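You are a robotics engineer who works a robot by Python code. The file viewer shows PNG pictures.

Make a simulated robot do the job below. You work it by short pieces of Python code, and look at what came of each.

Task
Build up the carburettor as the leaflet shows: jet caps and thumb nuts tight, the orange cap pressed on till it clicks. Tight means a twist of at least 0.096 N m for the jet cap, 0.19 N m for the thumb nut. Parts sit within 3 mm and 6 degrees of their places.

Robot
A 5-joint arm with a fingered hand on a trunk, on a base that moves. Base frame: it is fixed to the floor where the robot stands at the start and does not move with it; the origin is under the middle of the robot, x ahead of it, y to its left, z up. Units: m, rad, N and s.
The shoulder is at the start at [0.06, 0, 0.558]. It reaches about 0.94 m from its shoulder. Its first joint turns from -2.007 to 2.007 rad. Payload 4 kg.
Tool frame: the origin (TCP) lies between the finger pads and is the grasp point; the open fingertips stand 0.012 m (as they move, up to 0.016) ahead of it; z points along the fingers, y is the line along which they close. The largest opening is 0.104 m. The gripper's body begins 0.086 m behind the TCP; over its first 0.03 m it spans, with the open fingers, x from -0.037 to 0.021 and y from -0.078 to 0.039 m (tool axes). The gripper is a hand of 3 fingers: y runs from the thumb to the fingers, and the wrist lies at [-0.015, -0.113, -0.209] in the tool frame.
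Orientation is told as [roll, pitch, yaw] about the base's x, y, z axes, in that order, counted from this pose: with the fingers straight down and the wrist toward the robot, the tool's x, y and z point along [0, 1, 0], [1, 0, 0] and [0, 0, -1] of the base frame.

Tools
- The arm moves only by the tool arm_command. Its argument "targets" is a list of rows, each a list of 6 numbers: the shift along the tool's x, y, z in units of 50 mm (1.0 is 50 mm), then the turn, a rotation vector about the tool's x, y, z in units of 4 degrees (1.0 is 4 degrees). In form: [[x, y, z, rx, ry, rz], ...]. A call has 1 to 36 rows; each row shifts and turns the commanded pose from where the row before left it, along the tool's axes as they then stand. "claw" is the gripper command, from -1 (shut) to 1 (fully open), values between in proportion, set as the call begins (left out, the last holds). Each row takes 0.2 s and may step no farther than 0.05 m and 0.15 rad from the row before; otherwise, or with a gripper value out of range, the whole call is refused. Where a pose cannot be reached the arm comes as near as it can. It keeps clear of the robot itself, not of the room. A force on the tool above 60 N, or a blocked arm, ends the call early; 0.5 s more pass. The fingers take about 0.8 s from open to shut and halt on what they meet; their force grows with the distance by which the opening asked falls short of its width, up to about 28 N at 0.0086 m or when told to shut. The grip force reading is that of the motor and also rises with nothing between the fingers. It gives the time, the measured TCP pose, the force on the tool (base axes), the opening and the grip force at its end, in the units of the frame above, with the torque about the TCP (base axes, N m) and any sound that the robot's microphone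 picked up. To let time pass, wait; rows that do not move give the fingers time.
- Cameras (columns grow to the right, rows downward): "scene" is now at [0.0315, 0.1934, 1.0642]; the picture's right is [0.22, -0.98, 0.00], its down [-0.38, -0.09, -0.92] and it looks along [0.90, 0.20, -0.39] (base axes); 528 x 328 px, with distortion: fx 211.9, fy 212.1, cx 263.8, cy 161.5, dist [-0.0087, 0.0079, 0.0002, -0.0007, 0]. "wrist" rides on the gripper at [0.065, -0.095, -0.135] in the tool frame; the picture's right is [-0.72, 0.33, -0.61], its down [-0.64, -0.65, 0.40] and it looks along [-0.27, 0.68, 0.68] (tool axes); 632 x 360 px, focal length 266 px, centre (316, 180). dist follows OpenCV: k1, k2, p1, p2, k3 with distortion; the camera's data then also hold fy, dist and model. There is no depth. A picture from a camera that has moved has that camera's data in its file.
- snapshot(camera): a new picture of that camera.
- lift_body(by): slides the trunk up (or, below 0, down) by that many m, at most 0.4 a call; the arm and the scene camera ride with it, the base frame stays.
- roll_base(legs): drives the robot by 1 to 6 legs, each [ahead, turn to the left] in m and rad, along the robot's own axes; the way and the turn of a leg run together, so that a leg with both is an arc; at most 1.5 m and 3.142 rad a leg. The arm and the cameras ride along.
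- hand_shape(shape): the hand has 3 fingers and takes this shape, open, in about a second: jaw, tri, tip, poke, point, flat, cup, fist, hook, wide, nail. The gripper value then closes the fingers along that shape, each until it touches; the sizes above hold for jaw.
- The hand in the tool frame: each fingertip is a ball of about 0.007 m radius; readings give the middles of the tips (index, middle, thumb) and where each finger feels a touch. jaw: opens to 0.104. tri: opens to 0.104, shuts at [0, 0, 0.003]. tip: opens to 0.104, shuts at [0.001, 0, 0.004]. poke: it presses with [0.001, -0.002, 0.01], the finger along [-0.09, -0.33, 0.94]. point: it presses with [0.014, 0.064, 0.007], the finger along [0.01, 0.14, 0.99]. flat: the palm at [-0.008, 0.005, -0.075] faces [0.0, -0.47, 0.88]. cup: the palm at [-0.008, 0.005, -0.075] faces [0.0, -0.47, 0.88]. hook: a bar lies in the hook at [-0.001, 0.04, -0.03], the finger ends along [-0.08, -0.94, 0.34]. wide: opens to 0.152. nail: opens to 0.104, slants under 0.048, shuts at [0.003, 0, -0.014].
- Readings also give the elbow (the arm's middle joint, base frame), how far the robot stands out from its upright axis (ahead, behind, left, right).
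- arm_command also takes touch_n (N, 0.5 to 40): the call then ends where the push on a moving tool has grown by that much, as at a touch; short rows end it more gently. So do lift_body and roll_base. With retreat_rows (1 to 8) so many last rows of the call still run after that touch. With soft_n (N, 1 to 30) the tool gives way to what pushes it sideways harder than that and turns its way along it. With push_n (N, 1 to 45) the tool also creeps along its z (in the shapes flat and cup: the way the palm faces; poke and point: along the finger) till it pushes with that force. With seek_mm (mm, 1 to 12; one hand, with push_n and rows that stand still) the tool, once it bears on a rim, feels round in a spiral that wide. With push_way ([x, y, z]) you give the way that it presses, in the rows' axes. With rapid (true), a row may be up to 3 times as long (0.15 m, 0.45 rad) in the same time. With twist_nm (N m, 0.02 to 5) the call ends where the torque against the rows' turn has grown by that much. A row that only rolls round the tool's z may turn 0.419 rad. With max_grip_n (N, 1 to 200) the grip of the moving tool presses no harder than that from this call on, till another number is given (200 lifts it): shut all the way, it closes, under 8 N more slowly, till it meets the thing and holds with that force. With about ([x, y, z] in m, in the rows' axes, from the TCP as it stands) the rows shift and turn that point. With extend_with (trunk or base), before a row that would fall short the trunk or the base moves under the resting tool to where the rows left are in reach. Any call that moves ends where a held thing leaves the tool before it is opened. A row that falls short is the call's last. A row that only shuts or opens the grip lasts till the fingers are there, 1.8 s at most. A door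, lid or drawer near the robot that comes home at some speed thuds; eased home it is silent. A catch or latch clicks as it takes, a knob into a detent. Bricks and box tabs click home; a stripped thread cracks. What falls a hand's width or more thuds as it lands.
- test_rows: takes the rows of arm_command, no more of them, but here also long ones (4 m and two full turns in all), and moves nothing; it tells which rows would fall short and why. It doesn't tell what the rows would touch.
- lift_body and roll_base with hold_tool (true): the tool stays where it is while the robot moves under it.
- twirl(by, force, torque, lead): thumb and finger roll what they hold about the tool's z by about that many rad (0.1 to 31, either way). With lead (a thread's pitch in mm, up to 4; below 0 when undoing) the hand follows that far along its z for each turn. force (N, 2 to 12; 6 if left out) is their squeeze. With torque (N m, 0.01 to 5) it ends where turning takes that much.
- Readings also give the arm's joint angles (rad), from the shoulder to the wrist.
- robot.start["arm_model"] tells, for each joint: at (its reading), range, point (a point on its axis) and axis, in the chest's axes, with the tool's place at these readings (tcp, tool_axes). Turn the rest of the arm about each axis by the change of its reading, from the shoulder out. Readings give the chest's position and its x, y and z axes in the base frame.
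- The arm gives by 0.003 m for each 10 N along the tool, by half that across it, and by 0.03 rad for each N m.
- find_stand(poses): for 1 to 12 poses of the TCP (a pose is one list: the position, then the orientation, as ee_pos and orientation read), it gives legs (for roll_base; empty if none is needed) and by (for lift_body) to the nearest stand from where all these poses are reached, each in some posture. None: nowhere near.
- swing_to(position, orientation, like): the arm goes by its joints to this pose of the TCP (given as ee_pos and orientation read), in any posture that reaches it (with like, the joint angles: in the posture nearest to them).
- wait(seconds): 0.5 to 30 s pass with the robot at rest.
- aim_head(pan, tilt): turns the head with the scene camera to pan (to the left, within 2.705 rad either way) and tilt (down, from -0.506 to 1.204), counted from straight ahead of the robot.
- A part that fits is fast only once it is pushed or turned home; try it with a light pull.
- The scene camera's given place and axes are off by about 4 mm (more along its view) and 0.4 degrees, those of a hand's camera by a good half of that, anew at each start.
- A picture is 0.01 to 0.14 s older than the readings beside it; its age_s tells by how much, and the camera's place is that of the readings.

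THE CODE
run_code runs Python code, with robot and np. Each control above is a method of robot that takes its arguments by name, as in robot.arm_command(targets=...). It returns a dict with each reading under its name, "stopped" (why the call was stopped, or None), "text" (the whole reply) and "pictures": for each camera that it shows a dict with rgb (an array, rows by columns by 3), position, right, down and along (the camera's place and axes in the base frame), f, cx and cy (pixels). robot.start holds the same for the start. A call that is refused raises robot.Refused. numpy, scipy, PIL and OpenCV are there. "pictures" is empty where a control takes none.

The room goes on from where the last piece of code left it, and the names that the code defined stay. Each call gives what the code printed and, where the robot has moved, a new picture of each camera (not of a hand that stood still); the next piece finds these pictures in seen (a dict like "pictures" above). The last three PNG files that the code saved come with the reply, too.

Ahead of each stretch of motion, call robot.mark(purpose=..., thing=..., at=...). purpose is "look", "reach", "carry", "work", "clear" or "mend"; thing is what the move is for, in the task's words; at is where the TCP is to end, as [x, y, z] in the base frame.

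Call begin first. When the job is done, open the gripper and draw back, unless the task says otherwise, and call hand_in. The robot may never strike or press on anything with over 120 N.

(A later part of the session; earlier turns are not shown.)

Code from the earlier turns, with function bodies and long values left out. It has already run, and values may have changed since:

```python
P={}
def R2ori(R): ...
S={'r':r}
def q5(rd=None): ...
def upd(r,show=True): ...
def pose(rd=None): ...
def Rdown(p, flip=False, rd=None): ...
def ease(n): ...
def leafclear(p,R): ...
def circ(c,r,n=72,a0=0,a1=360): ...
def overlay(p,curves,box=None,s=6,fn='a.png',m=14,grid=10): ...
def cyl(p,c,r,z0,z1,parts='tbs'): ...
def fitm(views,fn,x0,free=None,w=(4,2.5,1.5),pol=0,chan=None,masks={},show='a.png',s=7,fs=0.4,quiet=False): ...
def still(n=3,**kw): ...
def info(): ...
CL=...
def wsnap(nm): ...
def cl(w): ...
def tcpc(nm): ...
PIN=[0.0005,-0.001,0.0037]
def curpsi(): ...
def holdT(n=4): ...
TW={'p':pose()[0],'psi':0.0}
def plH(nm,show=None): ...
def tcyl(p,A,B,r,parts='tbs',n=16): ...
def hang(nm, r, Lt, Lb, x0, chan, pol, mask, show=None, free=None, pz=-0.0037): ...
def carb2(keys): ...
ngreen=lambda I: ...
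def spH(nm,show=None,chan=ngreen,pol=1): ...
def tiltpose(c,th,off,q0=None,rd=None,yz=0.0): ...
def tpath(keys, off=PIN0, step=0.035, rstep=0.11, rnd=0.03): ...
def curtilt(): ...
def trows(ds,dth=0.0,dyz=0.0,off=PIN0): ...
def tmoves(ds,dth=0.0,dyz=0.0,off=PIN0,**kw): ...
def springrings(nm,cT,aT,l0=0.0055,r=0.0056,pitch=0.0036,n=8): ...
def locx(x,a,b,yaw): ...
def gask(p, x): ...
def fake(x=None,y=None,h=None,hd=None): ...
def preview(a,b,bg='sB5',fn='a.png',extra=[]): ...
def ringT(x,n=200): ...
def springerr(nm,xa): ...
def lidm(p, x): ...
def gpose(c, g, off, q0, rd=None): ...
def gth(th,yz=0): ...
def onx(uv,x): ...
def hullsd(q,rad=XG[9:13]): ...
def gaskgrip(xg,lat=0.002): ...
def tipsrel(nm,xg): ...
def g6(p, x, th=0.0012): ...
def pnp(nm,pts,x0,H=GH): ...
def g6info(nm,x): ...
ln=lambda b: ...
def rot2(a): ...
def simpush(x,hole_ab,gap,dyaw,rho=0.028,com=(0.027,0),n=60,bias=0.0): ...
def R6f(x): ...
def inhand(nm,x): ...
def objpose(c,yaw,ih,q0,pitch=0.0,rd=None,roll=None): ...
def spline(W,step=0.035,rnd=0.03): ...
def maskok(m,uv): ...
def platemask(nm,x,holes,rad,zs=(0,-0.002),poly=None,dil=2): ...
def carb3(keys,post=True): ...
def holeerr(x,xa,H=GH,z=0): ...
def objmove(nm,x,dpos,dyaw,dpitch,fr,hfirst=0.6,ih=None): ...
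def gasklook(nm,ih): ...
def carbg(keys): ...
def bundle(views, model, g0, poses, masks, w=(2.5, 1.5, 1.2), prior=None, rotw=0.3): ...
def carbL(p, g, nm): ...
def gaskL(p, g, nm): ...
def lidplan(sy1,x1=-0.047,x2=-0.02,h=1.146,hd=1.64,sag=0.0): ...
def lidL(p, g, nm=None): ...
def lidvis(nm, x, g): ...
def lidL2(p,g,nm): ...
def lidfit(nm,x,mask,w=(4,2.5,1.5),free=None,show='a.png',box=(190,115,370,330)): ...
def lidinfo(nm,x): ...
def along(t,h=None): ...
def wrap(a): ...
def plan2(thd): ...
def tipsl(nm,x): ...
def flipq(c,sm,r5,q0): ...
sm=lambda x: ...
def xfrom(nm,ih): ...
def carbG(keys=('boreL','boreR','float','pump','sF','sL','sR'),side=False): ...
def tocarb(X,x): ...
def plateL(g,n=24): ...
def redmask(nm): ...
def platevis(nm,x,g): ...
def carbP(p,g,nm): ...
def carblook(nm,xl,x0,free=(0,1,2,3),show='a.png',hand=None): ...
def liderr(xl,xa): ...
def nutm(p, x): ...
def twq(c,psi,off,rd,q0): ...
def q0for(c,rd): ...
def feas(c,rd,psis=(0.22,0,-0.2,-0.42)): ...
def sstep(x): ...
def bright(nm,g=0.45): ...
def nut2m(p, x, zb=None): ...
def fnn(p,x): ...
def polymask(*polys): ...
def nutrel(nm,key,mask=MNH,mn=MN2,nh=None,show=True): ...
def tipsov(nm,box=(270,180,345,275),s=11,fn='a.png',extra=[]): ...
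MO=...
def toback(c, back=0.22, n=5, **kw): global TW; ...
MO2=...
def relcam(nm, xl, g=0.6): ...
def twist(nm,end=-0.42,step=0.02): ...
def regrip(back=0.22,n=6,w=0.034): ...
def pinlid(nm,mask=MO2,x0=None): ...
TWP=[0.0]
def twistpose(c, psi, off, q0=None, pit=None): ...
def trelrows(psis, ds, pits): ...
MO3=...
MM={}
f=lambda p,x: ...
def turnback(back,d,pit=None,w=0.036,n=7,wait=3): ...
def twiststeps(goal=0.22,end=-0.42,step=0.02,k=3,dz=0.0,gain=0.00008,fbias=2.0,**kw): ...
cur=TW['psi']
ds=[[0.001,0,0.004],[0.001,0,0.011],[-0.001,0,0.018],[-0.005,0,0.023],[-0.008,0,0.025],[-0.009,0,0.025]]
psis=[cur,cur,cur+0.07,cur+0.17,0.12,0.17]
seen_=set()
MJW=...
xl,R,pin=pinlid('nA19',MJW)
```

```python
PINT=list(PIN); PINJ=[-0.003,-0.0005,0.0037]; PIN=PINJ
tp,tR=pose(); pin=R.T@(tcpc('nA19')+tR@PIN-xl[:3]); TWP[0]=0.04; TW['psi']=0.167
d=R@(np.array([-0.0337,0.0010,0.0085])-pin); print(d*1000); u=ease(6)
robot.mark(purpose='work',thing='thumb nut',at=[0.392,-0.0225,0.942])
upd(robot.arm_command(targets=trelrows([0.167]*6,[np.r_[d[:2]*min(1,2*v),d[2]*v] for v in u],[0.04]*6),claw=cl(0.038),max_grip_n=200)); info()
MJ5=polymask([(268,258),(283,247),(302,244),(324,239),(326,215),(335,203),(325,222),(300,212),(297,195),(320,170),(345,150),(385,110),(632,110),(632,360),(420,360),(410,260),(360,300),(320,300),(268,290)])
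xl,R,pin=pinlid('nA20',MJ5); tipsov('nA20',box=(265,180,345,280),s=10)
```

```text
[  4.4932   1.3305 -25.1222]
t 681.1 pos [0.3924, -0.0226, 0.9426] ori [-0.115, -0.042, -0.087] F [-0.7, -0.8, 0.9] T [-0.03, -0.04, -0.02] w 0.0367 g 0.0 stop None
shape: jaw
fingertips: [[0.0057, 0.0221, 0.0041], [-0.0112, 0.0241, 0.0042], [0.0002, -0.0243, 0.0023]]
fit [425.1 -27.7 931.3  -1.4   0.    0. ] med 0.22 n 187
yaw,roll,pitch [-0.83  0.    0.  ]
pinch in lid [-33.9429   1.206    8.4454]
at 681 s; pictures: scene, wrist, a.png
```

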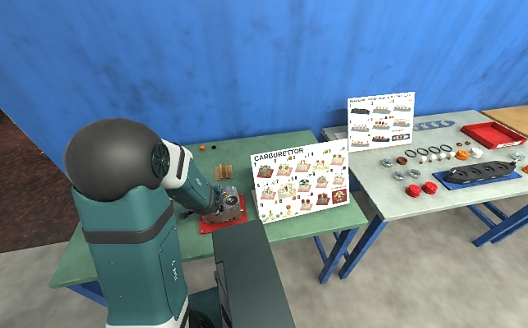

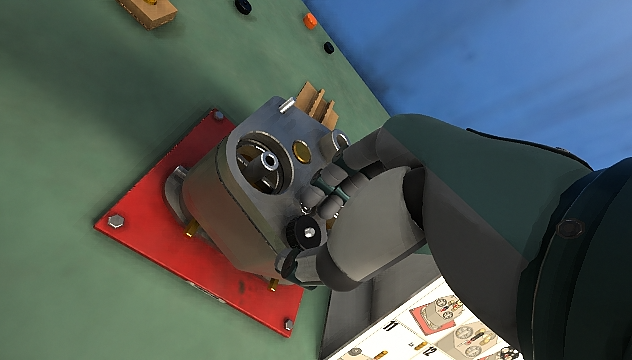

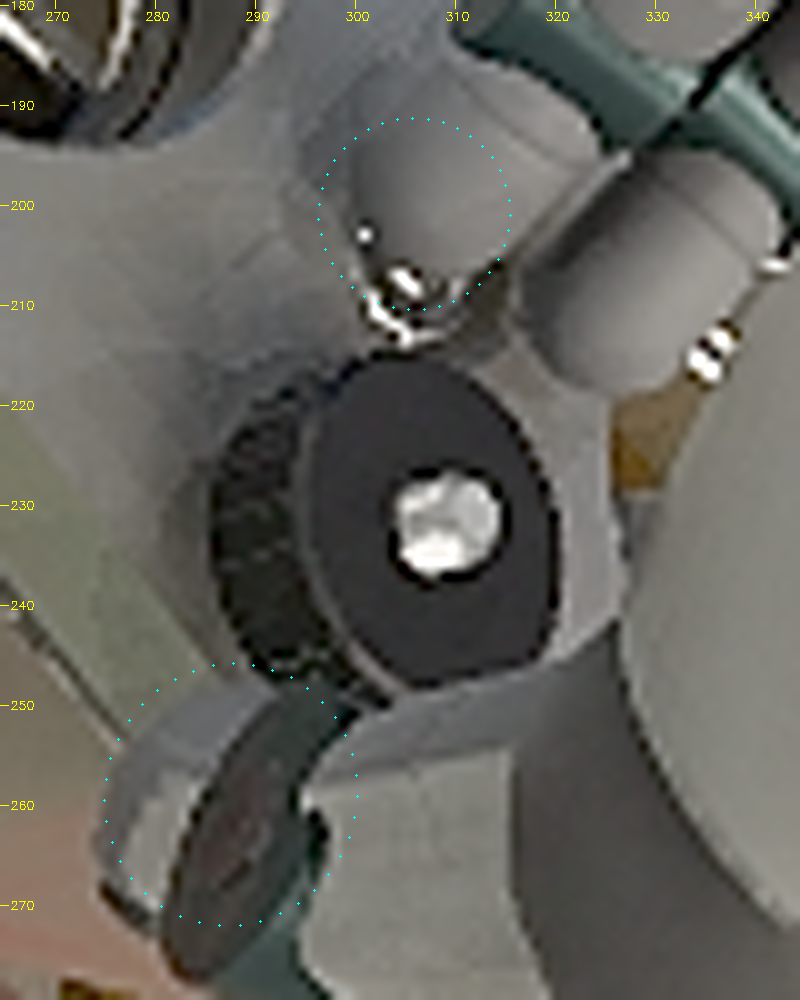

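```python
upd(robot.arm_command(targets=trelrows([0.167],[[0.0002,-0.0008,-0.0005]],[0.04])))
still(1,claw=-1,max_grip_n=26); info(); upd(robot.wait(seconds=0.5)); info()
```

```text
t 685.0 pos [0.3925, -0.0226, 0.9427] ori [-0.115, -0.044, -0.088] F [0.5, 0.2, 0.6] T [0.0, 0.03, 0.01] w 0.039 g 0.0 stop None
t 686.5 pos [0.3925, -0.023, 0.9419] ori [-0.114, -0.041, -0.085] F [-0.2, 0.6, -0.4] T [0.0, 0.02, 0.0] w 0.0169 g 18.2 stop None
mean force: [-0.1, 0.19, 0.17]
shape: jaw
fingertips: [[0.006, 0.0107, 0.004], [-0.0115, 0.0119, 0.0034], [0.0, -0.0181, 0.0023]]
touch: [[0.0039, 0.008, 0.0039], [-0.0101, 0.0086, 0.0036], [-0.0006, -0.0139, 0.0028]]
t 687.0 pos [0.3926, -0.0228, 0.942] ori [-0.112, -0.045, -0.086] F [0.1, 3.2, -0.9] T [-0.01, 0.0, 0.0] w 0.0144 g 26.0 stop None
mean force: [0.29, 1.36, -0.17]
shape: jaw
fingertips: [[0.0054, 0.0114, 0.0029], [-0.0111, 0.0112, 0.0042], [0.001, -0.0161, 0.0017]]
touch: [[0.004, 0.0072, 0.0035], [-0.0102, 0.0083, 0.0028], [-0.0003, -0.0129, 0.0029]]
at 687 s; pictures: scene, wrist
```

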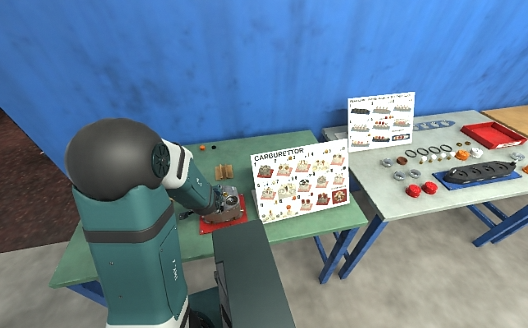

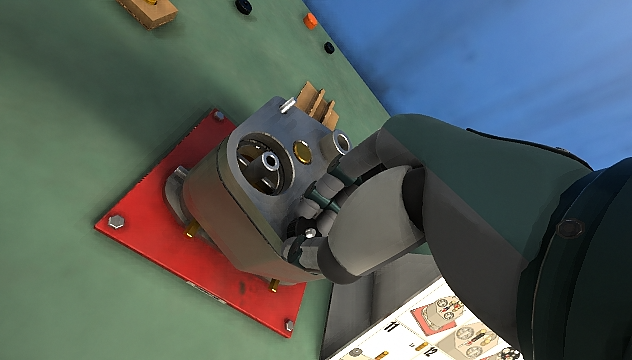

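```python
def twiststeps(goal=0.22,end=-0.26,step=0.02,k=3,dz=0.0,gain=0.0,fbias=2.0,minsep=22,**kw):
    hist=[]
    while TW['psi']-step*k>=end-1e-6:
        tR=pose()[1]; ex=np.cross([0,0,1],tR[:,1]); ex/=np.linalg.norm(ex); fl=np.array(S['r']['force'])@ex-fbias
        d=-ex*np.clip(gain*fl,-0.0006,0.0006)*(abs(fl)>1.5)+[0,0,dz]
        psis=[TW['psi']-step*(i+1) for i in range(k)]
        r=upd(robot.arm_command(targets=trelrows(psis,[d*(i+1)/k for i in range(k)],[TWP[0]]*k),**kw),False); TW['psi']=psis[-1]
        t=np.array(r['fingertips'])*1000
        print(r['time'],'psi %.2f/%.3f'%(TW['psi'],curpsi()),'T',r['wrist_torque'],'F',r['force'],'w',r['gripper_width'],r['grip_force'],t[0],t[1],t[2],r['ee_pos'],r['stopped'])
        hist.append(r['wrist_torque'][2])
        if r['force'][2]>6 or (t[0,1]+t[1,1])/2-t[2,1]<minsep or abs(t[2,0])>4.5 or r['stopped']: return 'bad'
        if hist[-1]>=goal+0.03 or (len(hist)>1 and np.mean(hist[-2:])>=goal): return 'tight'
    return 'end'
print(twiststeps()); T=holdT(3)
```

```text
692.1 psi 0.11/0.118 T [0.06, 0.19, -0.04] F [-5.7, 12.7, 10.4] w 0.0013 26.8 [ 5.3 -8.1 -2.1] [-10.9  14.3   7. ] [-1.9 -7.4  1.3] [0.3885, -0.017, 0.9449] None
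bad
[[ 0.08  0.12 -0.03 -5.6  13.4  11.2 ]
 [ 0.09  0.16 -0.02 -5.3  13.3  10.2 ]
 [ 0.04  0.13 -0.05 -5.4  12.9  11.6 ]]
mean [ 0.07    0.1367 -0.0333 -5.4333 13.2    11.    ]
at 694 s; pictures: scene, wrist
```

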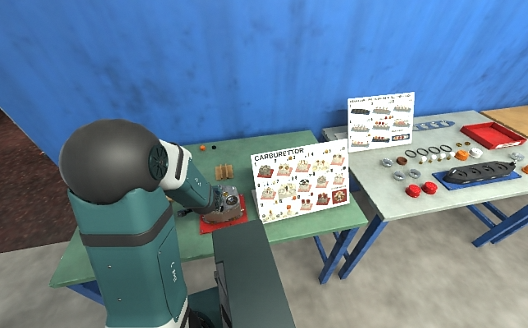

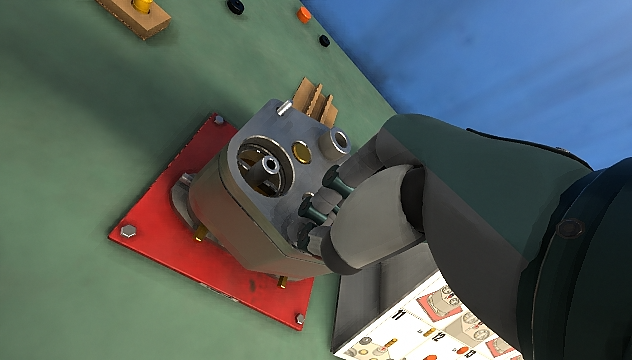

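```python
for dp in(0.55,0.5,0.3,0.1,-0.25,-0.5,-0.6):
    c=np.array([0.3915,-0.0255,0.9385]); a,b,q,e=twistpose(c,R2ori(Rdown(c))[2]+dp,PINT,None,0.03); print(dp,q.round(3),round(e*1000,2),R2ori(b).round(2) if hasattr(R2ori(b),'round') else R2ori(b),leafclear(a,b).round(3))
robot.mark(purpose='mend',thing='thumb nut',at=[0.392,-0.025,0.966])
ds=[[0,0,0.002],[0,0,0.006],[0,0,0.013],[0,0,0.020],[0,-0.002,0.024],[0,-0.003,0.025],[0,-0.003,0.025]]; psis=[0.107,0.107,0.107,0.2,0.32,0.43,0.49]
upd(robot.arm_command(targets=trelrows(psis,ds,[0.04]*3+[0.03]*4),max_grip_n=4)); TW['psi']=0.49; TWP[0]=0.03; info()
```

```text
0.55 [ 1.822  0.294  2.518 -0.454 -0.63 ] 0.0 [-0.43 -0.03  0.3 ] 0.157
0.5 [ 1.828  0.29   2.504 -0.415 -0.57 ] 0.0 [-0.38 -0.03  0.25] 0.157
0.3 [ 1.85   0.285  2.464 -0.312 -0.338] 0.0 [-0.22 -0.03  0.05] 0.135
0.1 [ 1.872  0.285  2.451 -0.272 -0.113] 0.0 [-0.07 -0.03 -0.15] 0.114
-0.25 [ 1.906  0.29   2.482 -0.325  0.284] 0.0 [ 0.18 -0.03 -0.5 ] 0.085
-0.5 [ 1.926  0.312  2.547 -0.483  0.583] 0.0 [ 0.39 -0.03 -0.75] 0.075
-0.6 [ 1.932  0.327  2.566 -0.54   0.697] 1.74 [ 0.47 -0.01 -0.84] 0.074
t 695.1 pos [0.3914, -0.0202, 0.9606] ori [-0.133, -0.034, -0.051] F [0.4, 0.2, 0.2] T [0.02, 0.01, -0.01] w 0.0 g 5.1 stop stopped in row 6: the held thing left the tool; the commanded pose is now the measured one
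shape: jaw
fingertips: [[0.0057, 0.0008, 0.0033], [-0.0111, 0.0037, 0.0028], [-0.0009, -0.0072, 0.0015]]
stopped in row 6: the held thing left the tool; the commanded pose is now the measured one
at 695 s; pictures: scene, wrist
```

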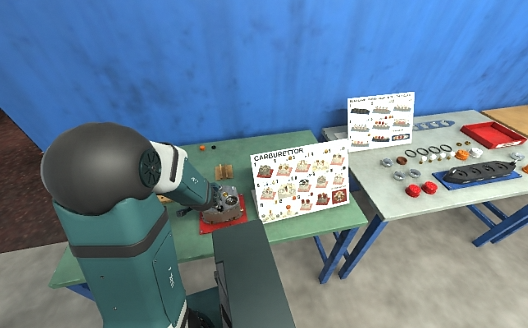

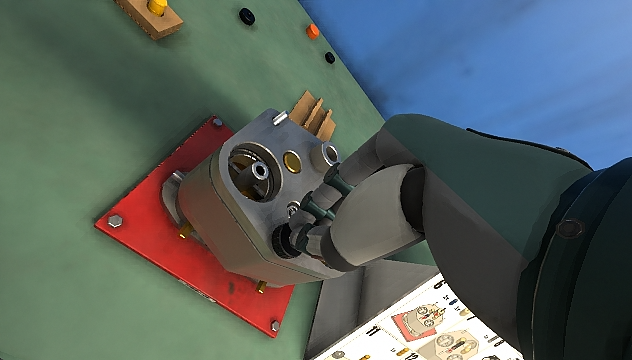

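```python
upd(robot.hand_shape(shape='tip')); PIN=[0.0003,-0.001,0.0037]
TW['psi']=curpsi(); TWP[0]=float(pose()[1][2,1]); cur=TW['psi']; print(cur,TWP)
tp,tR=pose(); d=np.array([0.3915,-0.0262,0.9525])-(tp+tR@PIN); print(d*1000); u=ease(5)
robot.mark(purpose='work',thing='thumb nut',at=[0.392,-0.0245,0.942])
upd(robot.arm_command(targets=trelrows(list(cur+u*(0.49-cur)),[d*v for v in u],[0.03]*5),claw=cl(0.038),max_grip_n=200)); TW['psi']=0.49; TWP[0]=0.03; info()
xl,R,pin=pinlid('nA21',MO3); tipsov('nA21',box=(255,180,345,280),s=10); print(curpsi(),q5())
```

```text
t 699.7 pos [0.3913, -0.0202, 0.9606] ori [-0.134, -0.032, -0.052] F [0.1, -0.6, 0.0] T [0.02, 0.01, -0.01] w 0.0918 g 0.1 stop None
0.20540292851385172 [0.03199453894628013]
[ 1.0899 -5.849  -4.363 ]
t 701.3 pos [0.3928, -0.024, 0.9568] ori [-0.372, -0.027, 0.238] F [0.3, -0.4, -0.2] T [0.0, 0.03, -0.02] w 0.0316 g 0.1 stop None
shape: tip
fingertips: [[0.0008, 0.0167, 0.0029], [-0.0097, -0.0042, -0.0487], [0.0013, -0.0198, 0.0019]]
fit [426.8 -26.3 931.5  -1.9   0.    0. ] med 0.2 n 188
yaw,roll,pitch [-1.07  0.    0.  ]
pinch in lid [-34.1557   0.0804  22.0354]
0.4954632159772788 [ 1.826  0.241  2.501 -0.356 -0.557]
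at 701 s; pictures: scene, wrist, a.png
```

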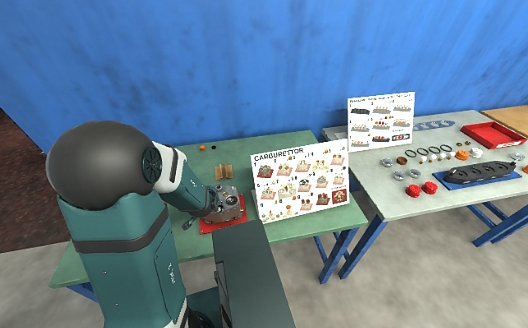

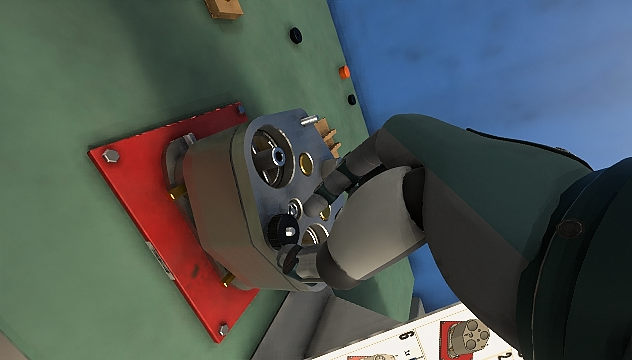

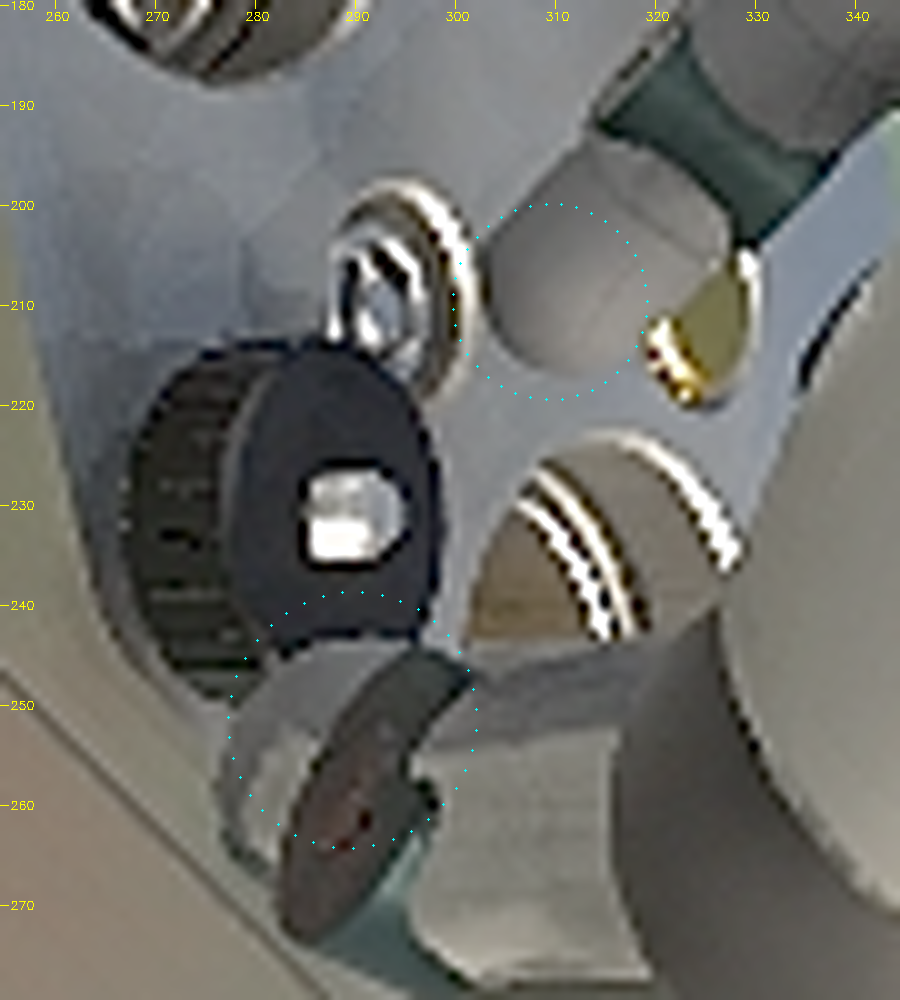

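```python
MO4=polymask([(272,252),(282,242),(302,241),(324,239),(326,215),(335,203),(320,218),(302,216),(300,195),(320,175),(345,150),(385,110),(632,110),(632,360),(420,360),(410,260),(360,300),(320,300),(270,290)])
V2=[];
for k,m in(('nA8',MO),('nA9',MO2),('nA11',MO3),('nA17',MO3),('nA19',MJW),('nA21',MO4)):
    x6=lidfit(k,np.r_[0.425,-0.0268,0.9313,-0.0018,0,0],m,free=[0,1,2,3,4,5],show=None); V2.append(relcam(k,x6)); MM[V2[-1]]=m
    tp,tR=pose(P[k]['rd']); print(k,'pinch',R6f(x6).T@(tcpc(k)+tR@PIN-x6[:3])*1000)
fN=lambda p,x: cyl(p,x[:2],x[3],x[4],x[2]-0.0009,'tbs')+cyl(p,x[:2],0.00275,x[2],x[5]-0.0004,'ts')
xx=fitm(V2,fN,[-0.034,0,0.012,0.0126,0.003,0.015],w=(2.5,1.5,1.2),masks=MM,show=None)
overlay(V2[-1],[X for X,_ in fN(P[V2[-1]],xx)]+[circ([xx[0],xx[1],0],0.0126,30,0,360)],s=18,fn='a.png',m=6)
```

```text
fit [424.5 -27.1 930.6  -1.5   0.8  -0.5] med 0.21 n 274
yaw,roll,pitch [-0.83  0.48 -0.27]
nA8 pinch [-23.8025 -11.3372   9.8599]
fit [424.2 -26.8 931.1  -1.4   0.4  -0.5] med 0.18 n 208
yaw,roll,pitch [-0.78  0.24 -0.29]
nA9 pinch [-33.8767   0.6257   8.4184]
fit [423.9 -27.4 929.9  -1.9   0.   -0.8] med 0.21 n 304
yaw,roll,pitch [-1.09  0.02 -0.48]
nA11 pinch [-33.0623  -0.5719   9.2556]
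fit [425.4 -27.  932.7  -1.5   0.8  -0.1] med 0.19 n 253
yaw,roll,pitch [-0.85  0.46 -0.07]
nA17 pinch [-33.4416   1.4015  30.4512]
fit [425.  -26.6 930.9  -1.2   0.7  -0.1] med 0.22 n 255
yaw,roll,pitch [-0.7   0.41 -0.05]
nA19 pinch [-38.2746   3.2895  33.2417]
fit [427.4 -26.5 930.9  -1.3   0.5  -0.6] med 0.22 n 190
yaw,roll,pitch [-0.76  0.3  -0.35]
nA21 pinch [-34.6066   0.5825  22.8218]
fit [-33.4  -0.   11.1  12.9   2.8  14.3] med 0.31 n 482
at 701 s; pictures: a.png
```

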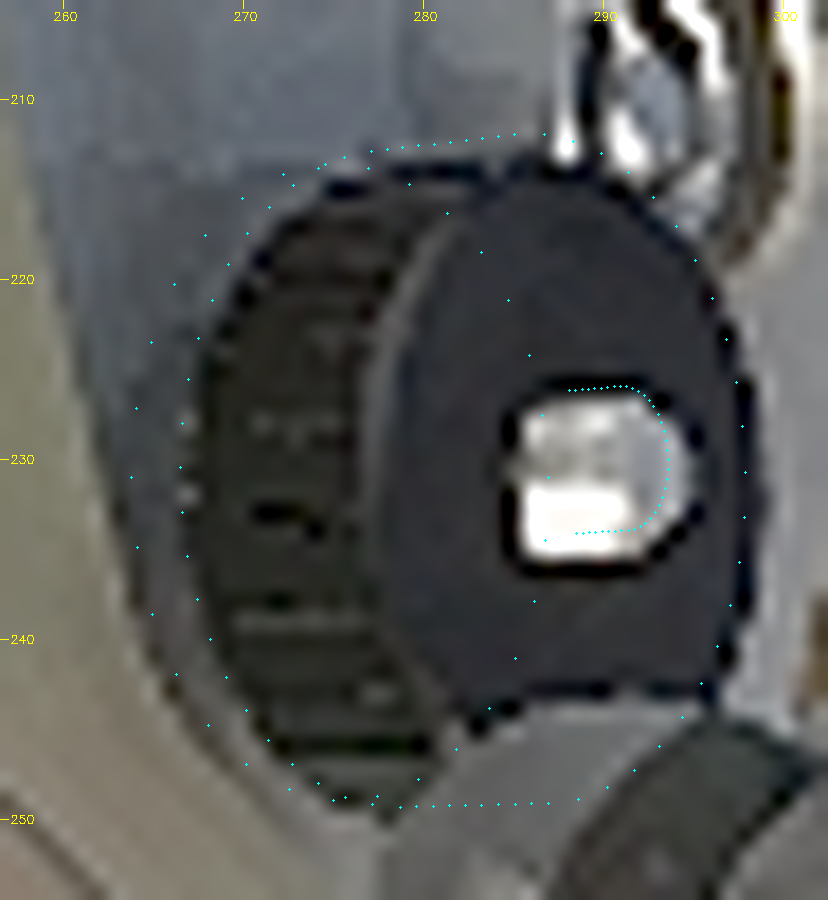

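```python
d=R@(np.array([-0.0337,0.0006,0.0078])-np.array([-0.0343,0.0003,0.0224])); u=ease(3); print(d*1000)
upd(robot.arm_command(targets=trelrows([0.49]*3,[np.r_[d[:2]*min(1,2*v),d[2]*v] for v in u],[0.03]*3))); info()
xl,R,pin=pinlid('nA22',MO3)
def nutpin(nm,mask=MO3,x0=None,show='a.png'):
    # the pinch point's place against the nut itself (height from the lid fit, 12.3 mm)
    x6=lidfit(nm,np.r_[0.425,-0.0268,0.9313,-0.0018,0,0] if x0 is None else x0,mask,free=[0,1,2,3,4,5],show=None); L_=relcam(nm,x6)
    tp,tR=pose(P[nm]['rd']); pin=R6f(x6).T@(tcpc(nm)+tR@PIN-x6[:3]); k=min(('sF','sL','sR'),key=lambda k:np.hypot(*(np.array(CL[k][:2])-pin[:2])))
    xn=fitm([L_],fN,[*CL[k][:2],0.0123,0.0126,0.0033,0.0153],free=[0,1],w=(2.5,1.5,1.2),masks={L_:mask},show=None)
    print('pinch',pin*1000,'pinch-nut',(pin[:2]-xn[:2])*1000)
    if show: overlay(L_,[X for X,_ in fN(P[L_],xn)],s=14,fn=show,m=14)
    return R6f(x6),pin,xn
R,pin,xn=nutpin('nA22')
for k in('nA9','nA12','nA14','nA18'): nutpin(k,show=None)
```

```text
[  0.6055   0.2888 -14.6   ]
t 705.8 pos [0.3928, -0.0247, 0.9424] ori [-0.37, -0.028, 0.236] F [0.4, -0.7, -0.5] T [0.02, 0.02, 0.02] w 0.0372 g 0.0 stop None
shape: tip
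fingertips: [[-0.0003, 0.0254, 0.0043], [-0.0083, -0.0034, -0.0475], [0.0005, -0.0271, 0.0033]]
fit [425.1 -26.1 931.   -1.7   0.    0. ] med 0.24 n 153
yaw,roll,pitch [-0.95  0.    0.  ]
pinch in lid [-33.0993  -0.2236   8.4182]
fit [425.7 -26.3 930.5  -1.3   0.2  -0.6] med 0.21 n 158
yaw,roll,pitch [-0.72  0.13 -0.36]
fit [-34.1  -0.3  12.3  12.6   3.3  15.3] med 0.22 n 82
pinch [-33.6655   0.0991   9.1047] pinch-nut [0.4381 0.4097]
fit [424.2 -26.8 931.1  -1.4   0.5  -0.5] med 0.18 n 206
yaw,roll,pitch [-0.78  0.26 -0.29]
fit [-33.4   0.6  12.3  12.6   3.3  15.3] med 0.23 n 83
pinch [-33.8544   0.6311   8.4059] pinch-nut [-0.5036  0.0637]
fit [424.7 -26.7 931.6  -1.3   0.8  -0.2] med 0.19 n 205
yaw,roll,pitch [-0.73  0.44 -0.11]
fit [-33.5   0.6  12.3  12.6   3.3  15.3] med 0.16 n 82
pinch [-34.6638   0.7752   8.9678] pinch-nut [-1.1476  0.1254]
fit [425.3 -26.5 930.6  -1.2   0.6  -0.6] med 0.23 n 229
yaw,roll,pitch [-0.67  0.33 -0.35]
fit [-33.8   0.6  12.3  12.6   3.3  15.3] med 0.21 n 81
pinch [-33.8318   1.2963   7.8733] pinch-nut [0.0155 0.7138]
fit [425.5 -27.5 931.2  -1.2   0.5   0.2] med 0.23 n 224
yaw,roll,pitch [-0.71  0.31  0.12]
fit [-34.4   0.7  12.3  12.6   3.3  15.3] med 0.2 n 82
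pinch [-33.1988   2.4197   8.6678] pinch-nut [1.217  1.7568]
at 706 s; pictures: scene, wrist, a.png
```

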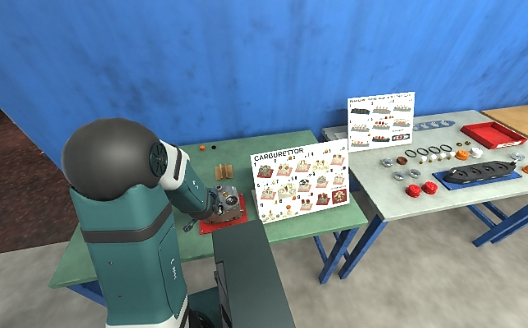

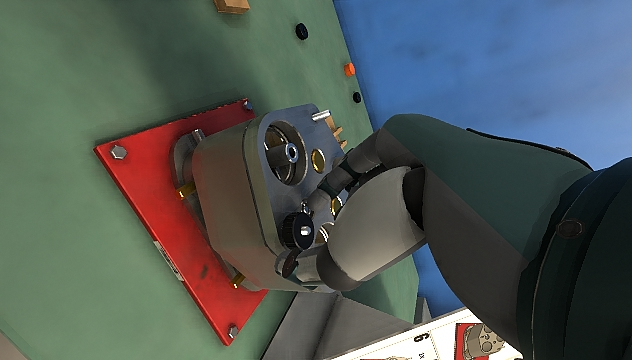

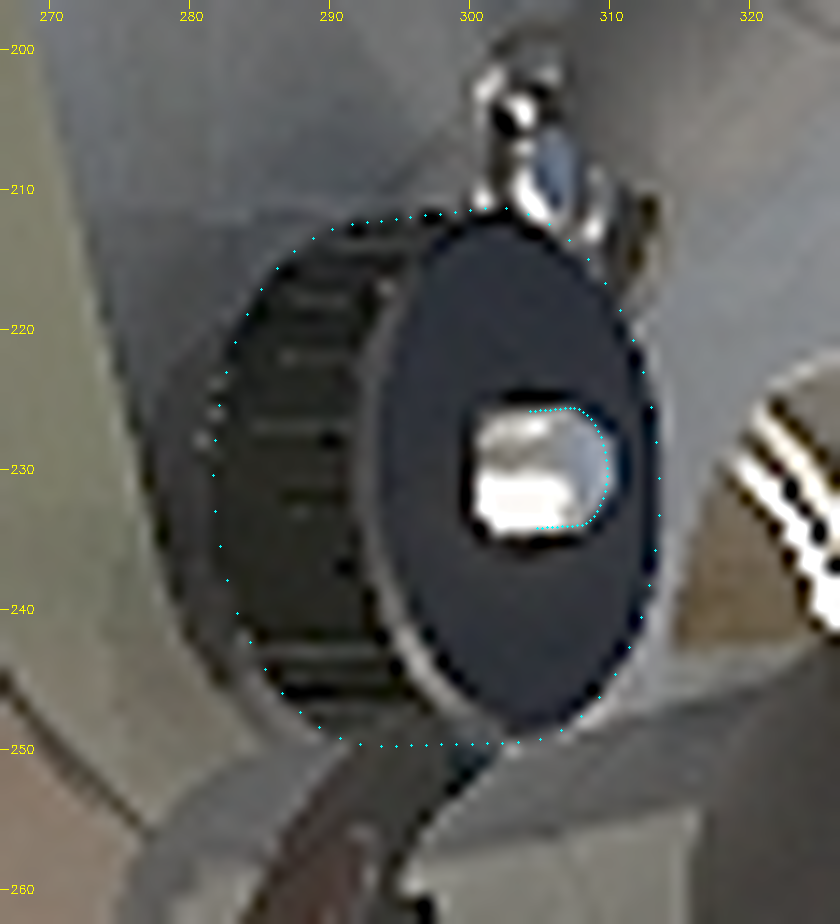

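```python
def tline(r):
    t=np.array(r['fingertips'])*1000; print(r['time'],'psi %.3f'%curpsi(),'T',r['wrist_torque'],'F',r['force'],'w',r['gripper_width'],r['grip_force'],t[0],t[2],r.get('touch'),r['stopped'])
def griptwist(goal=0.215,span=0.5,step=0.03,w=0.007,d0=(0,0,0)):
    r=upd(robot.arm_command(targets=trelrows([TW['psi']]*6,[d0]*6,[TWP[0]]*6),claw=cl(w),max_grip_n=200),False); tline(r)
    ex=np.cross([0,0,1],pose()[1][:,1]); T0=r['wrist_torque'][2]
    if abs(np.array(r['force'])@ex)>6.5: print('side force, no twist'); return
    n=int(span/step); psis=[TW['psi']-step*(i+1) for i in range(n)]
    r=upd(robot.arm_command(targets=trelrows(psis,[[0,0,0]]*n,[TWP[0]]*n),twist_nm=max(0.04,0.8*(goal-T0)),touch_n=9),False); tline(r); TW['psi']=curpsi()
    return holdT(2)
griptwist(d0=(-0.0003,-0.0001,-0.0009)); tline(S['r'])
```

```text
711.5 psi 0.492 T [-0.01, -0.01, 0.02] F [-3.2, -1.5, 0.4] w 0.0167 28.5 [ 1.  11.4  2.5] [ -1.3 -15.3   2.6] [[0.0008, 0.0089, 0.0027], None, [-0.0005, -0.0132, 0.0015]] None
716.7 psi 0.017 T [0.06, 0.09, 0.22] F [-1.9, -2.6, 2.5] w 0.0124 21.3 [1.9 9.8 1.6] [ -7.3 -13.5   2.2] [[0.0006, 0.0098, 0.0018], None, [-0.0058, -0.0134, 0.0019]] None
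[[-0.07  0.06  0.1  -1.4  -1.3   0.7 ]
 [ 0.02  0.   -0.11 -3.3  -3.2   0.7 ]]
mean [-0.025  0.03  -0.005 -2.35  -2.25   0.7  ]
717.7 psi 0.013 T [0.02, 0.0, -0.11] F [-3.3, -3.2, 0.7] w 0.011 17.4 [ 6.3 10.3  2.8] [ -4.3 -13.4   2.1] [[0.0077, 0.0079, 0.0031], None, [-0.0043, -0.0118, 0.0019]] None
at 718 s; pictures: scene, wrist
```

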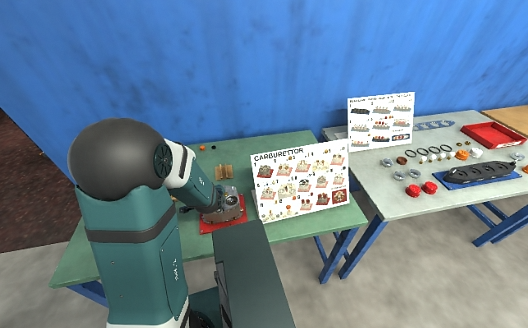

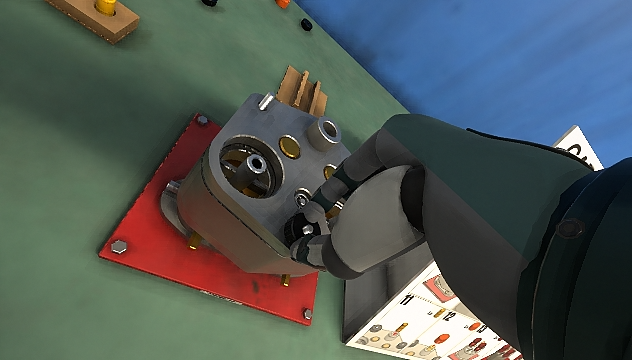

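```python
r=still(3,claw=cl(0.036)); tline(r)
R,pin,xn=nutpin('nA23')
```

```text
t 719.4 pos [0.3934, -0.0247, 0.9413] ori [-0.007, -0.027, -0.243] F [-0.3, -0.3, 0.4] T [0.03, -0.02, 0.0] w 0.0371 g 0.1 stop None
719.4 psi 0.012 T [0.03, -0.02, 0.0] F [-0.3, -0.3, 0.4] w 0.0371 0.1 [ 0.8 25.6  4.1] [ -0.3 -26.    3.4] None None
Traceback (most recent call last):
  File "code255", line 2, in <module>
    R,pin,xn=nutpin('nA23')
             ~~~~~~^^^^^^^^
  File "code253", line 6, in nutpin
    x6=lidfit(nm,np.r_[0.425,-0.0268,0.9313,-0.0018,0,0] if x0 is None else x0,mask,free=[0,1,2,3,4,5],show=None); L_=relcam(nm,x6)
  File "code175", line 3, in lidfit
    LV[nm]=lidvis(nm,x,gL)
           ~~~~~~^^^^^^^^^
  File "code174", line 12, in lidvis
    R=R6f(x); pl=R.T@(P[nm]['position']-x[:3]); cur=lidL({'position':pl},g); n0=len(cur)-len(hullm(np.zeros(3),0,g[4:8])); keep=[]
                      ~^^^^
KeyError: 'nA23'
at 719 s; pictures: scene, wrist
```

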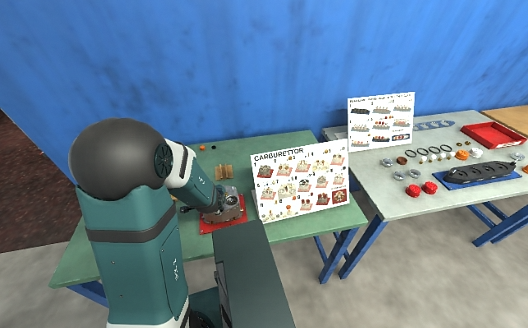

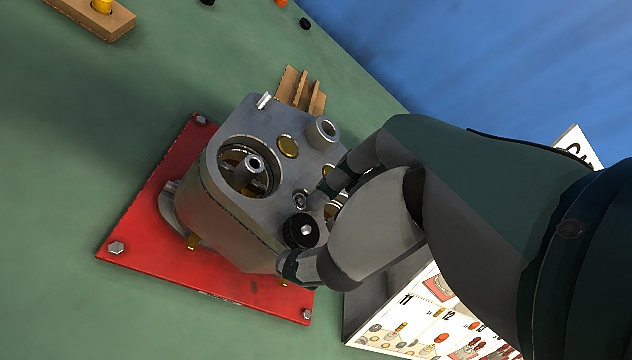

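```python
wsnap('nA23'); R,pin,xn=nutpin('nA23'); print(TW,TWP)
```

```text
fit [425.5 -26.2 930.9  -1.1   0.8  -0.3] med 0.17 n 248
yaw,roll,pitch [-0.61  0.47 -0.19]
fit [-34.4   0.5  12.3  12.6   3.3  15.3] med 0.19 n 81
pinch [-33.1153   1.5805   7.3457] pinch-nut [1.2592 1.0459]
{'p': array([ 0.3908, -0.0271,  0.9412]), 'psi': np.float64(0.0173055318163301)} [0.03]
at 723 s; pictures: a.png
```

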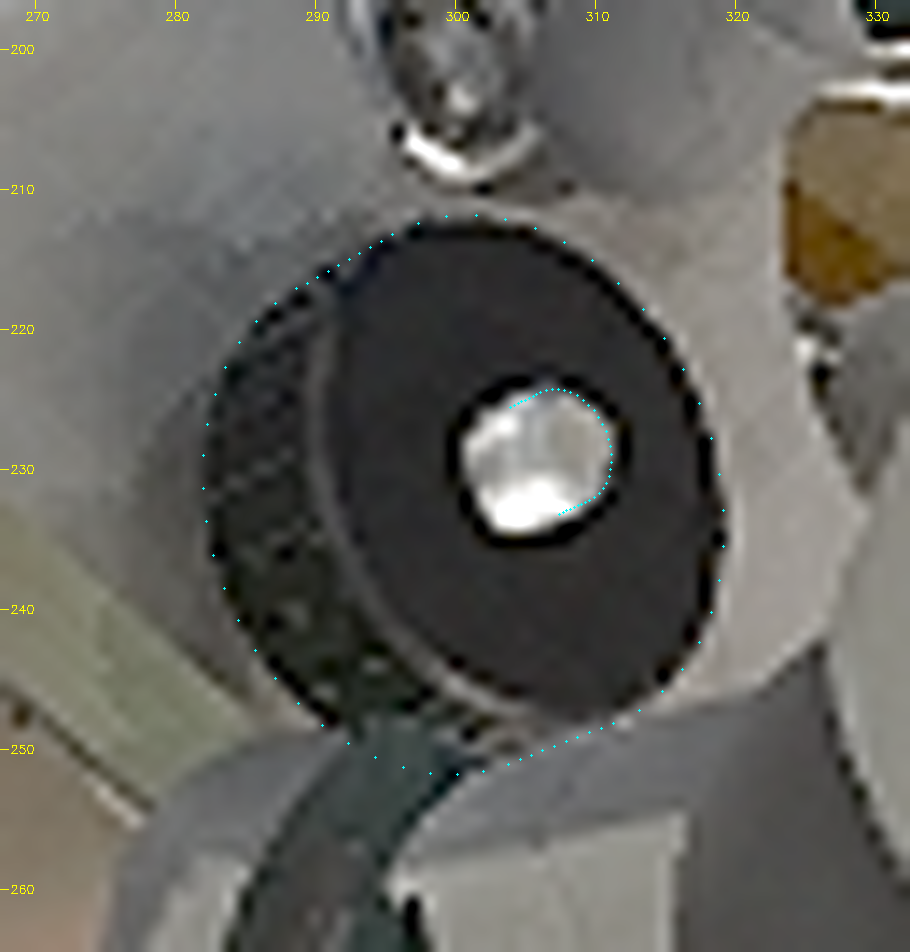

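```python
def watched(goal=0.215,end=-0.43,steps=(0.09,0.06),step=0.045,d0=(0,0,0),grip=True,wopen=0.036):
    res='end'; hist=[]
    if grip:
        r=upd(robot.arm_command(targets=trelrows([TW['psi']]*6,[d0]*6,[TWP[0]]*6),claw=-1,max_grip_n=200),False); tline(r)
    i=0
    while True:
        s=steps[i] if i<len(steps) else step; i+=1
        if TW['psi']-s<end-1e-6: break
        k=max(1,int(round(s/0.045))); psis=[TW['psi']-s*(j+1)/k for j in range(k)]
        r=upd(robot.arm_command(targets=trelrows(psis,[[0,0,0]]*k,[TWP[0]]*k)),False); TW['psi']=psis[-1]; tline(r)
        t=np.array(r['fingertips'])*1000; hist.append(r['wrist_torque'][2])
        if r['stopped'] or r['force'][2]>5 or t[0,1]-t[2,1]<21 or t[0,0]-t[2,0]>10 or abs(t[0,0]+t[2,0])>10 or min(t[0,2],t[2,2])<-0.5: res='bad'; break
        if hist[-1]>=goal+0.035 or (len(hist)>1 and np.mean(hist[-2:])>=goal):
            for j in range(2):
                r=upd(robot.arm_command(targets=[[0]*6]),False); tline(r)
            res='tight'; break
    r=upd(robot.arm_command(targets=[[0]*6]*2,claw=cl(wopen)),False); tline(r); print(res); return res
watched(d0=(-0.0005,-0.0003,0.0002))
```

```text
729.1 psi 0.009 T [0.0, -0.01, -0.06] F [0.7, -2.1, 0.0] w 0.0126 28.2 [ 0.2 10.1  3.2] [  3.8 -15.3   1.6] [[0.0011, 0.0097, 0.0026], None, [0.0041, -0.013, 0.0021]] None
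729.9 psi -0.075 T [0.01, 0.0, -0.02] F [0.5, 0.0, 0.2] w 0.0121 27.8 [ 0.2 10.1  3.2] [  1.8 -15.    2. ] [[0.001, 0.0105, 0.003], None, [0.002, -0.0127, 0.0016]] None
730.5 psi -0.140 T [0.0, -0.04, -0.02] F [0.2, 1.4, -0.2] w 0.0124 28.2 [ 2.  10.3  3.2] [  1.  -14.9   2.7] [[0.0023, 0.0096, 0.0037], None, [0.0011, -0.0131, 0.0019]] None
731.2 psi -0.181 T [-0.01, 0.01, 0.02] F [0.2, -0.1, 1.2] w 0.0123 28.1 [ 2.  10.3  3.2] [  1.  -14.9   2.7] [[0.0025, 0.01, 0.0025], None, [0.0006, -0.0133, 0.0017]] None
732.4 psi -0.223 T [-0.03, 0.01, 0.17] F [0.0, 2.1, 0.1] w 0.0116 27.1 [ 1.2 10.1  3. ] [  1.  -14.9   2.7] [[0.0006, 0.0094, 0.0026], None, [0.0015, -0.0139, 0.0031]] None
733.1 psi -0.273 T [0.01, -0.01, 0.11] F [-1.8, -0.3, 0.3] w 0.0116 27.9 [1.4 8.7 2.8] [  3.7 -15.1   2.2] [[0.0009, 0.0085, 0.0028], None, [0.0027, -0.0144, 0.0023]] None
733.7 psi -0.318 T [0.02, -0.01, 0.04] F [2.0, 1.9, 2.5] w 0.0093 27.8 [1.  9.2 4. ] [  0.4 -15.9   2.1] [[0.0007, 0.0094, 0.0037], None, [-0.001, -0.0143, 0.0021]] None
734.3 psi -0.367 T [-0.03, 0.04, 0.06] F [2.0, 2.3, 0.2] w 0.0092 27.7 [1.  9.2 4. ] [ -0.3 -15.5   2.1] [[0.0012, 0.0098, 0.0044], None, [-0.0009, -0.0138, 0.0021]] None
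734.8 psi -0.408 T [0.02, -0.03, 0.08] F [1.4, 1.1, 0.0] w 0.0092 28.6 [1.  9.2 4. ] [ -0.3 -15.5   2.1] [[0.0011, 0.009, 0.003], None, [-0.0012, -0.0136, 0.0017]] None
736.2 psi -0.410 T [-0.01, 0.0, -0.04] F [-0.8, -0.1, 0.7] w 0.0361 0.1 [ 0.4 25.   4. ] [  0.1 -26.3   3.1] None None
end
at 736 s; pictures: scene, wrist
```

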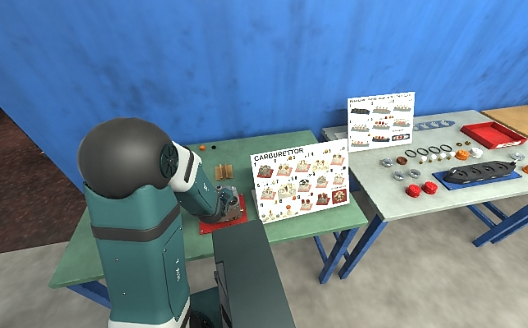

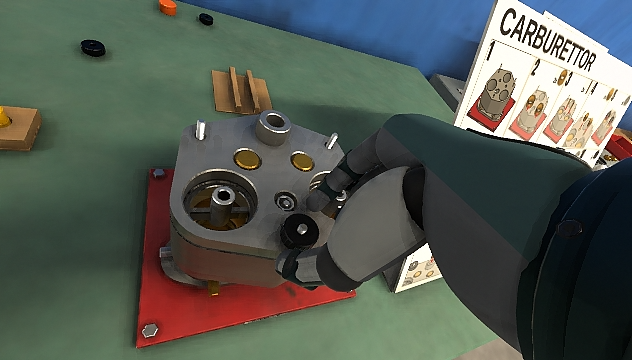

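```python
print([l for l in S['r']['text'].split('\n') if 'sound' in l or 'heard' in l])
turnback(0.26,[0,0,0.0006],0.0,w=0.036,n=8,wait=0); info()
wsnap('nA24'); R,pin,xn=nutpin('nA24')
```

```text
[]
t 741.9 pos [0.393, -0.028, 0.9432] ori [-0.178, -0.004, 0.0] F [-0.1, 0.9, -0.5] T [0.02, 0.02, -0.02] w 0.0361 g 0.1 stop None
shape: tip
fingertips: [[0.0004, 0.025, 0.004], [-0.008, -0.0025, -0.048], [0.0001, -0.0263, 0.0031]]
fit [425.7 -27.4 931.3  -1.3   0.7  -0.1] med 0.2 n 197
yaw,roll,pitch [-0.77  0.41 -0.09]
fit [-34.4   0.3  12.3  12.6   3.3  15.3] med 0.19 n 85
pinch [-33.4761  -0.9115   8.3988] pinch-nut [ 0.914  -1.2047]
at 742 s; pictures: scene, wrist, a.png
```

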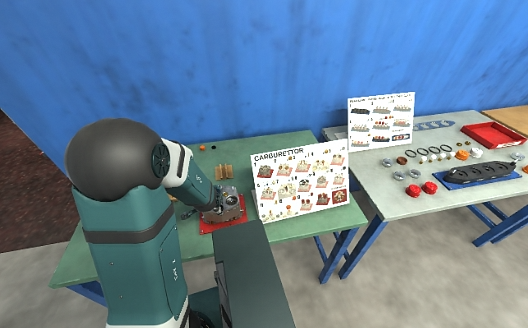

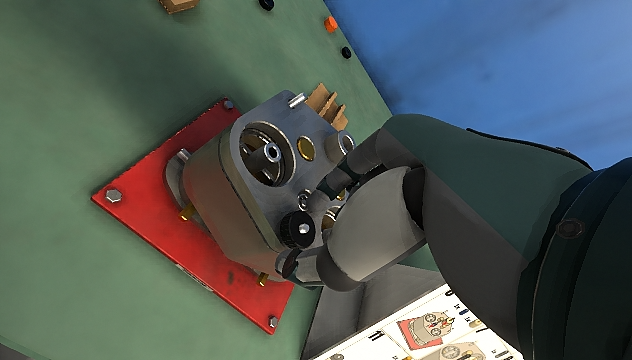

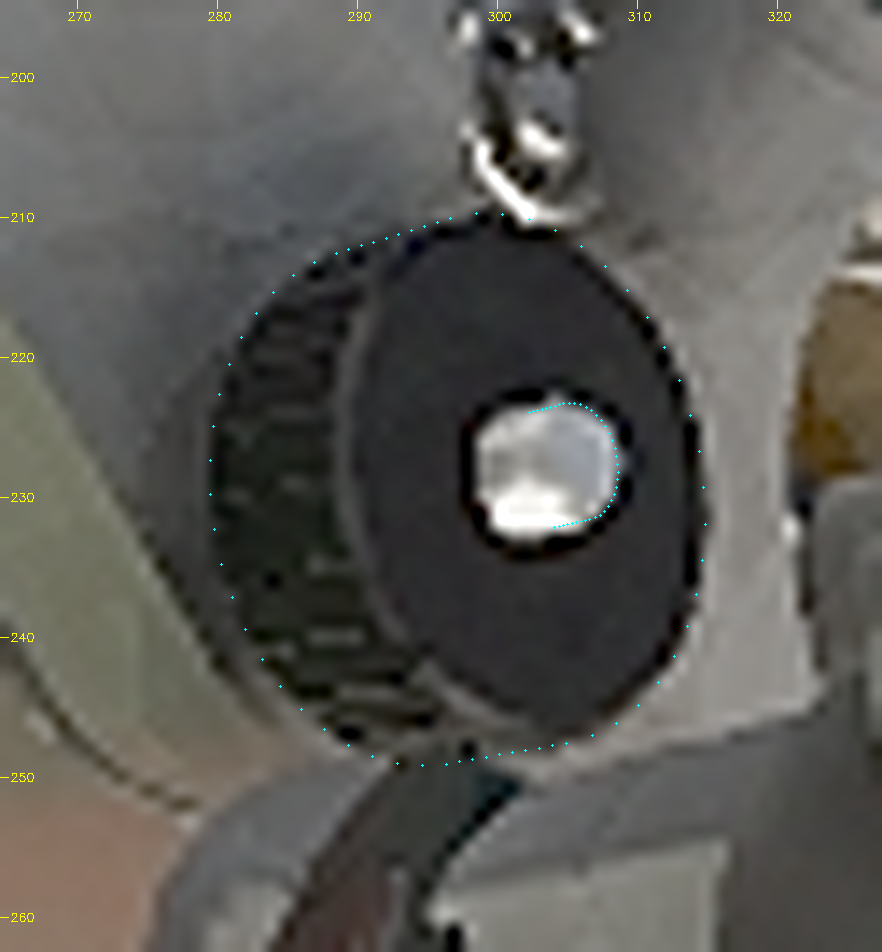

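```python
def tline(r):
    t=np.array(r['fingertips'])*1000; tc=r.get('touch') or [None]*3; tc=[None if v is None else (np.array(v)*1000).round(1).tolist() for v in tc]
    print(r['time'],'psi %.3f'%curpsi(),'T',r['wrist_torque'],'F',r['force'],'w',r['gripper_width'],r['grip_force'],t[0],t[2],tc[0],tc[2],(r['stopped'] or '')[:60],[l for l in r['text'].split('\n') if 'sound' in l or 'hear' in l])
def stroke(N=23,goal=0.22,end=-0.42,step=0.035,d0=(0,0,0),ngrip=7,wopen=0.036):
    r=upd(robot.arm_command(targets=trelrows([TW['psi']]*ngrip,[d0]*ngrip,[TWP[0]]*ngrip),claw=-1,max_grip_n=N),False); tline(r)
    T0=np.clip(r['wrist_torque'][2],-0.05,0.08)*0.7
    n=int((TW['psi']-end)/step); psis=[TW['psi']-step*(i+1) for i in range(n)]
    r=upd(robot.arm_command(targets=trelrows(psis,[[0,0,0]]*n,[TWP[0]]*n),twist_nm=0.8*(goal-T0),touch_n=10),False); tline(r); TW['psi']=curpsi()
    for j in range(3):
        r=upd(robot.arm_command(targets=[[0]*6]),False); tline(r)
        if r['wrist_torque'][2]<0.1: break
    r=upd(robot.arm_command(targets=[[0]*6]*2,claw=cl(wopen)),False); tline(r); TW['psi']=curpsi()
upd(robot.arm_command(targets=trelrows([TW['psi']],[[-0.0008,0.0011,-0.0002]],[0.0])))
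stroke()
```

```text
t 746.0 pos [0.393, -0.0266, 0.9429] ori [-0.176, -0.005, 0.0] F [0.2, 0.2, -0.2] T [0.01, -0.01, 0.06] w 0.0361 g 0.0 stop None
748.0 psi 0.255 T [0.05, 0.06, 0.15] F [1.2, 3.9, 0.0] w 0.0149 22.7 [ 1.1 11.1  2.9] [ -2.3 -15.8   2.8] [-0.3, 9.8, 2.7] [-1.6, -12.9, 2.0]  []
749.1 psi 0.256 T [0.0, -0.03, 0.0] F [1.5, 1.5, 0.0] w 0.0122 22.8 [0.9 9.1 3.4] [ -2.8 -15.    1.8] [0.8, 10.3, 2.5] [-2.0, -13.0, 1.4] stopped in row 1: the force on the tool changed by as much a []
749.8 psi 0.256 T [0.0, -0.04, 0.04] F [0.8, -0.6, 1.4] w 0.011 19.3 [ 1.2 10.7  4.3] [ -2.8 -15.    1.8] [0.5, 9.2, 4.3] [-3.0, -13.5, 1.8]  []
751.7 psi 0.254 T [0.04, 0.02, 0.02] F [0.4, 0.4, -0.1] w 0.035 0.0 [ 0.5 24.9  5.8] [  0.1 -26.4   3.4] None None  []
at 752 s; pictures: scene, wrist
```

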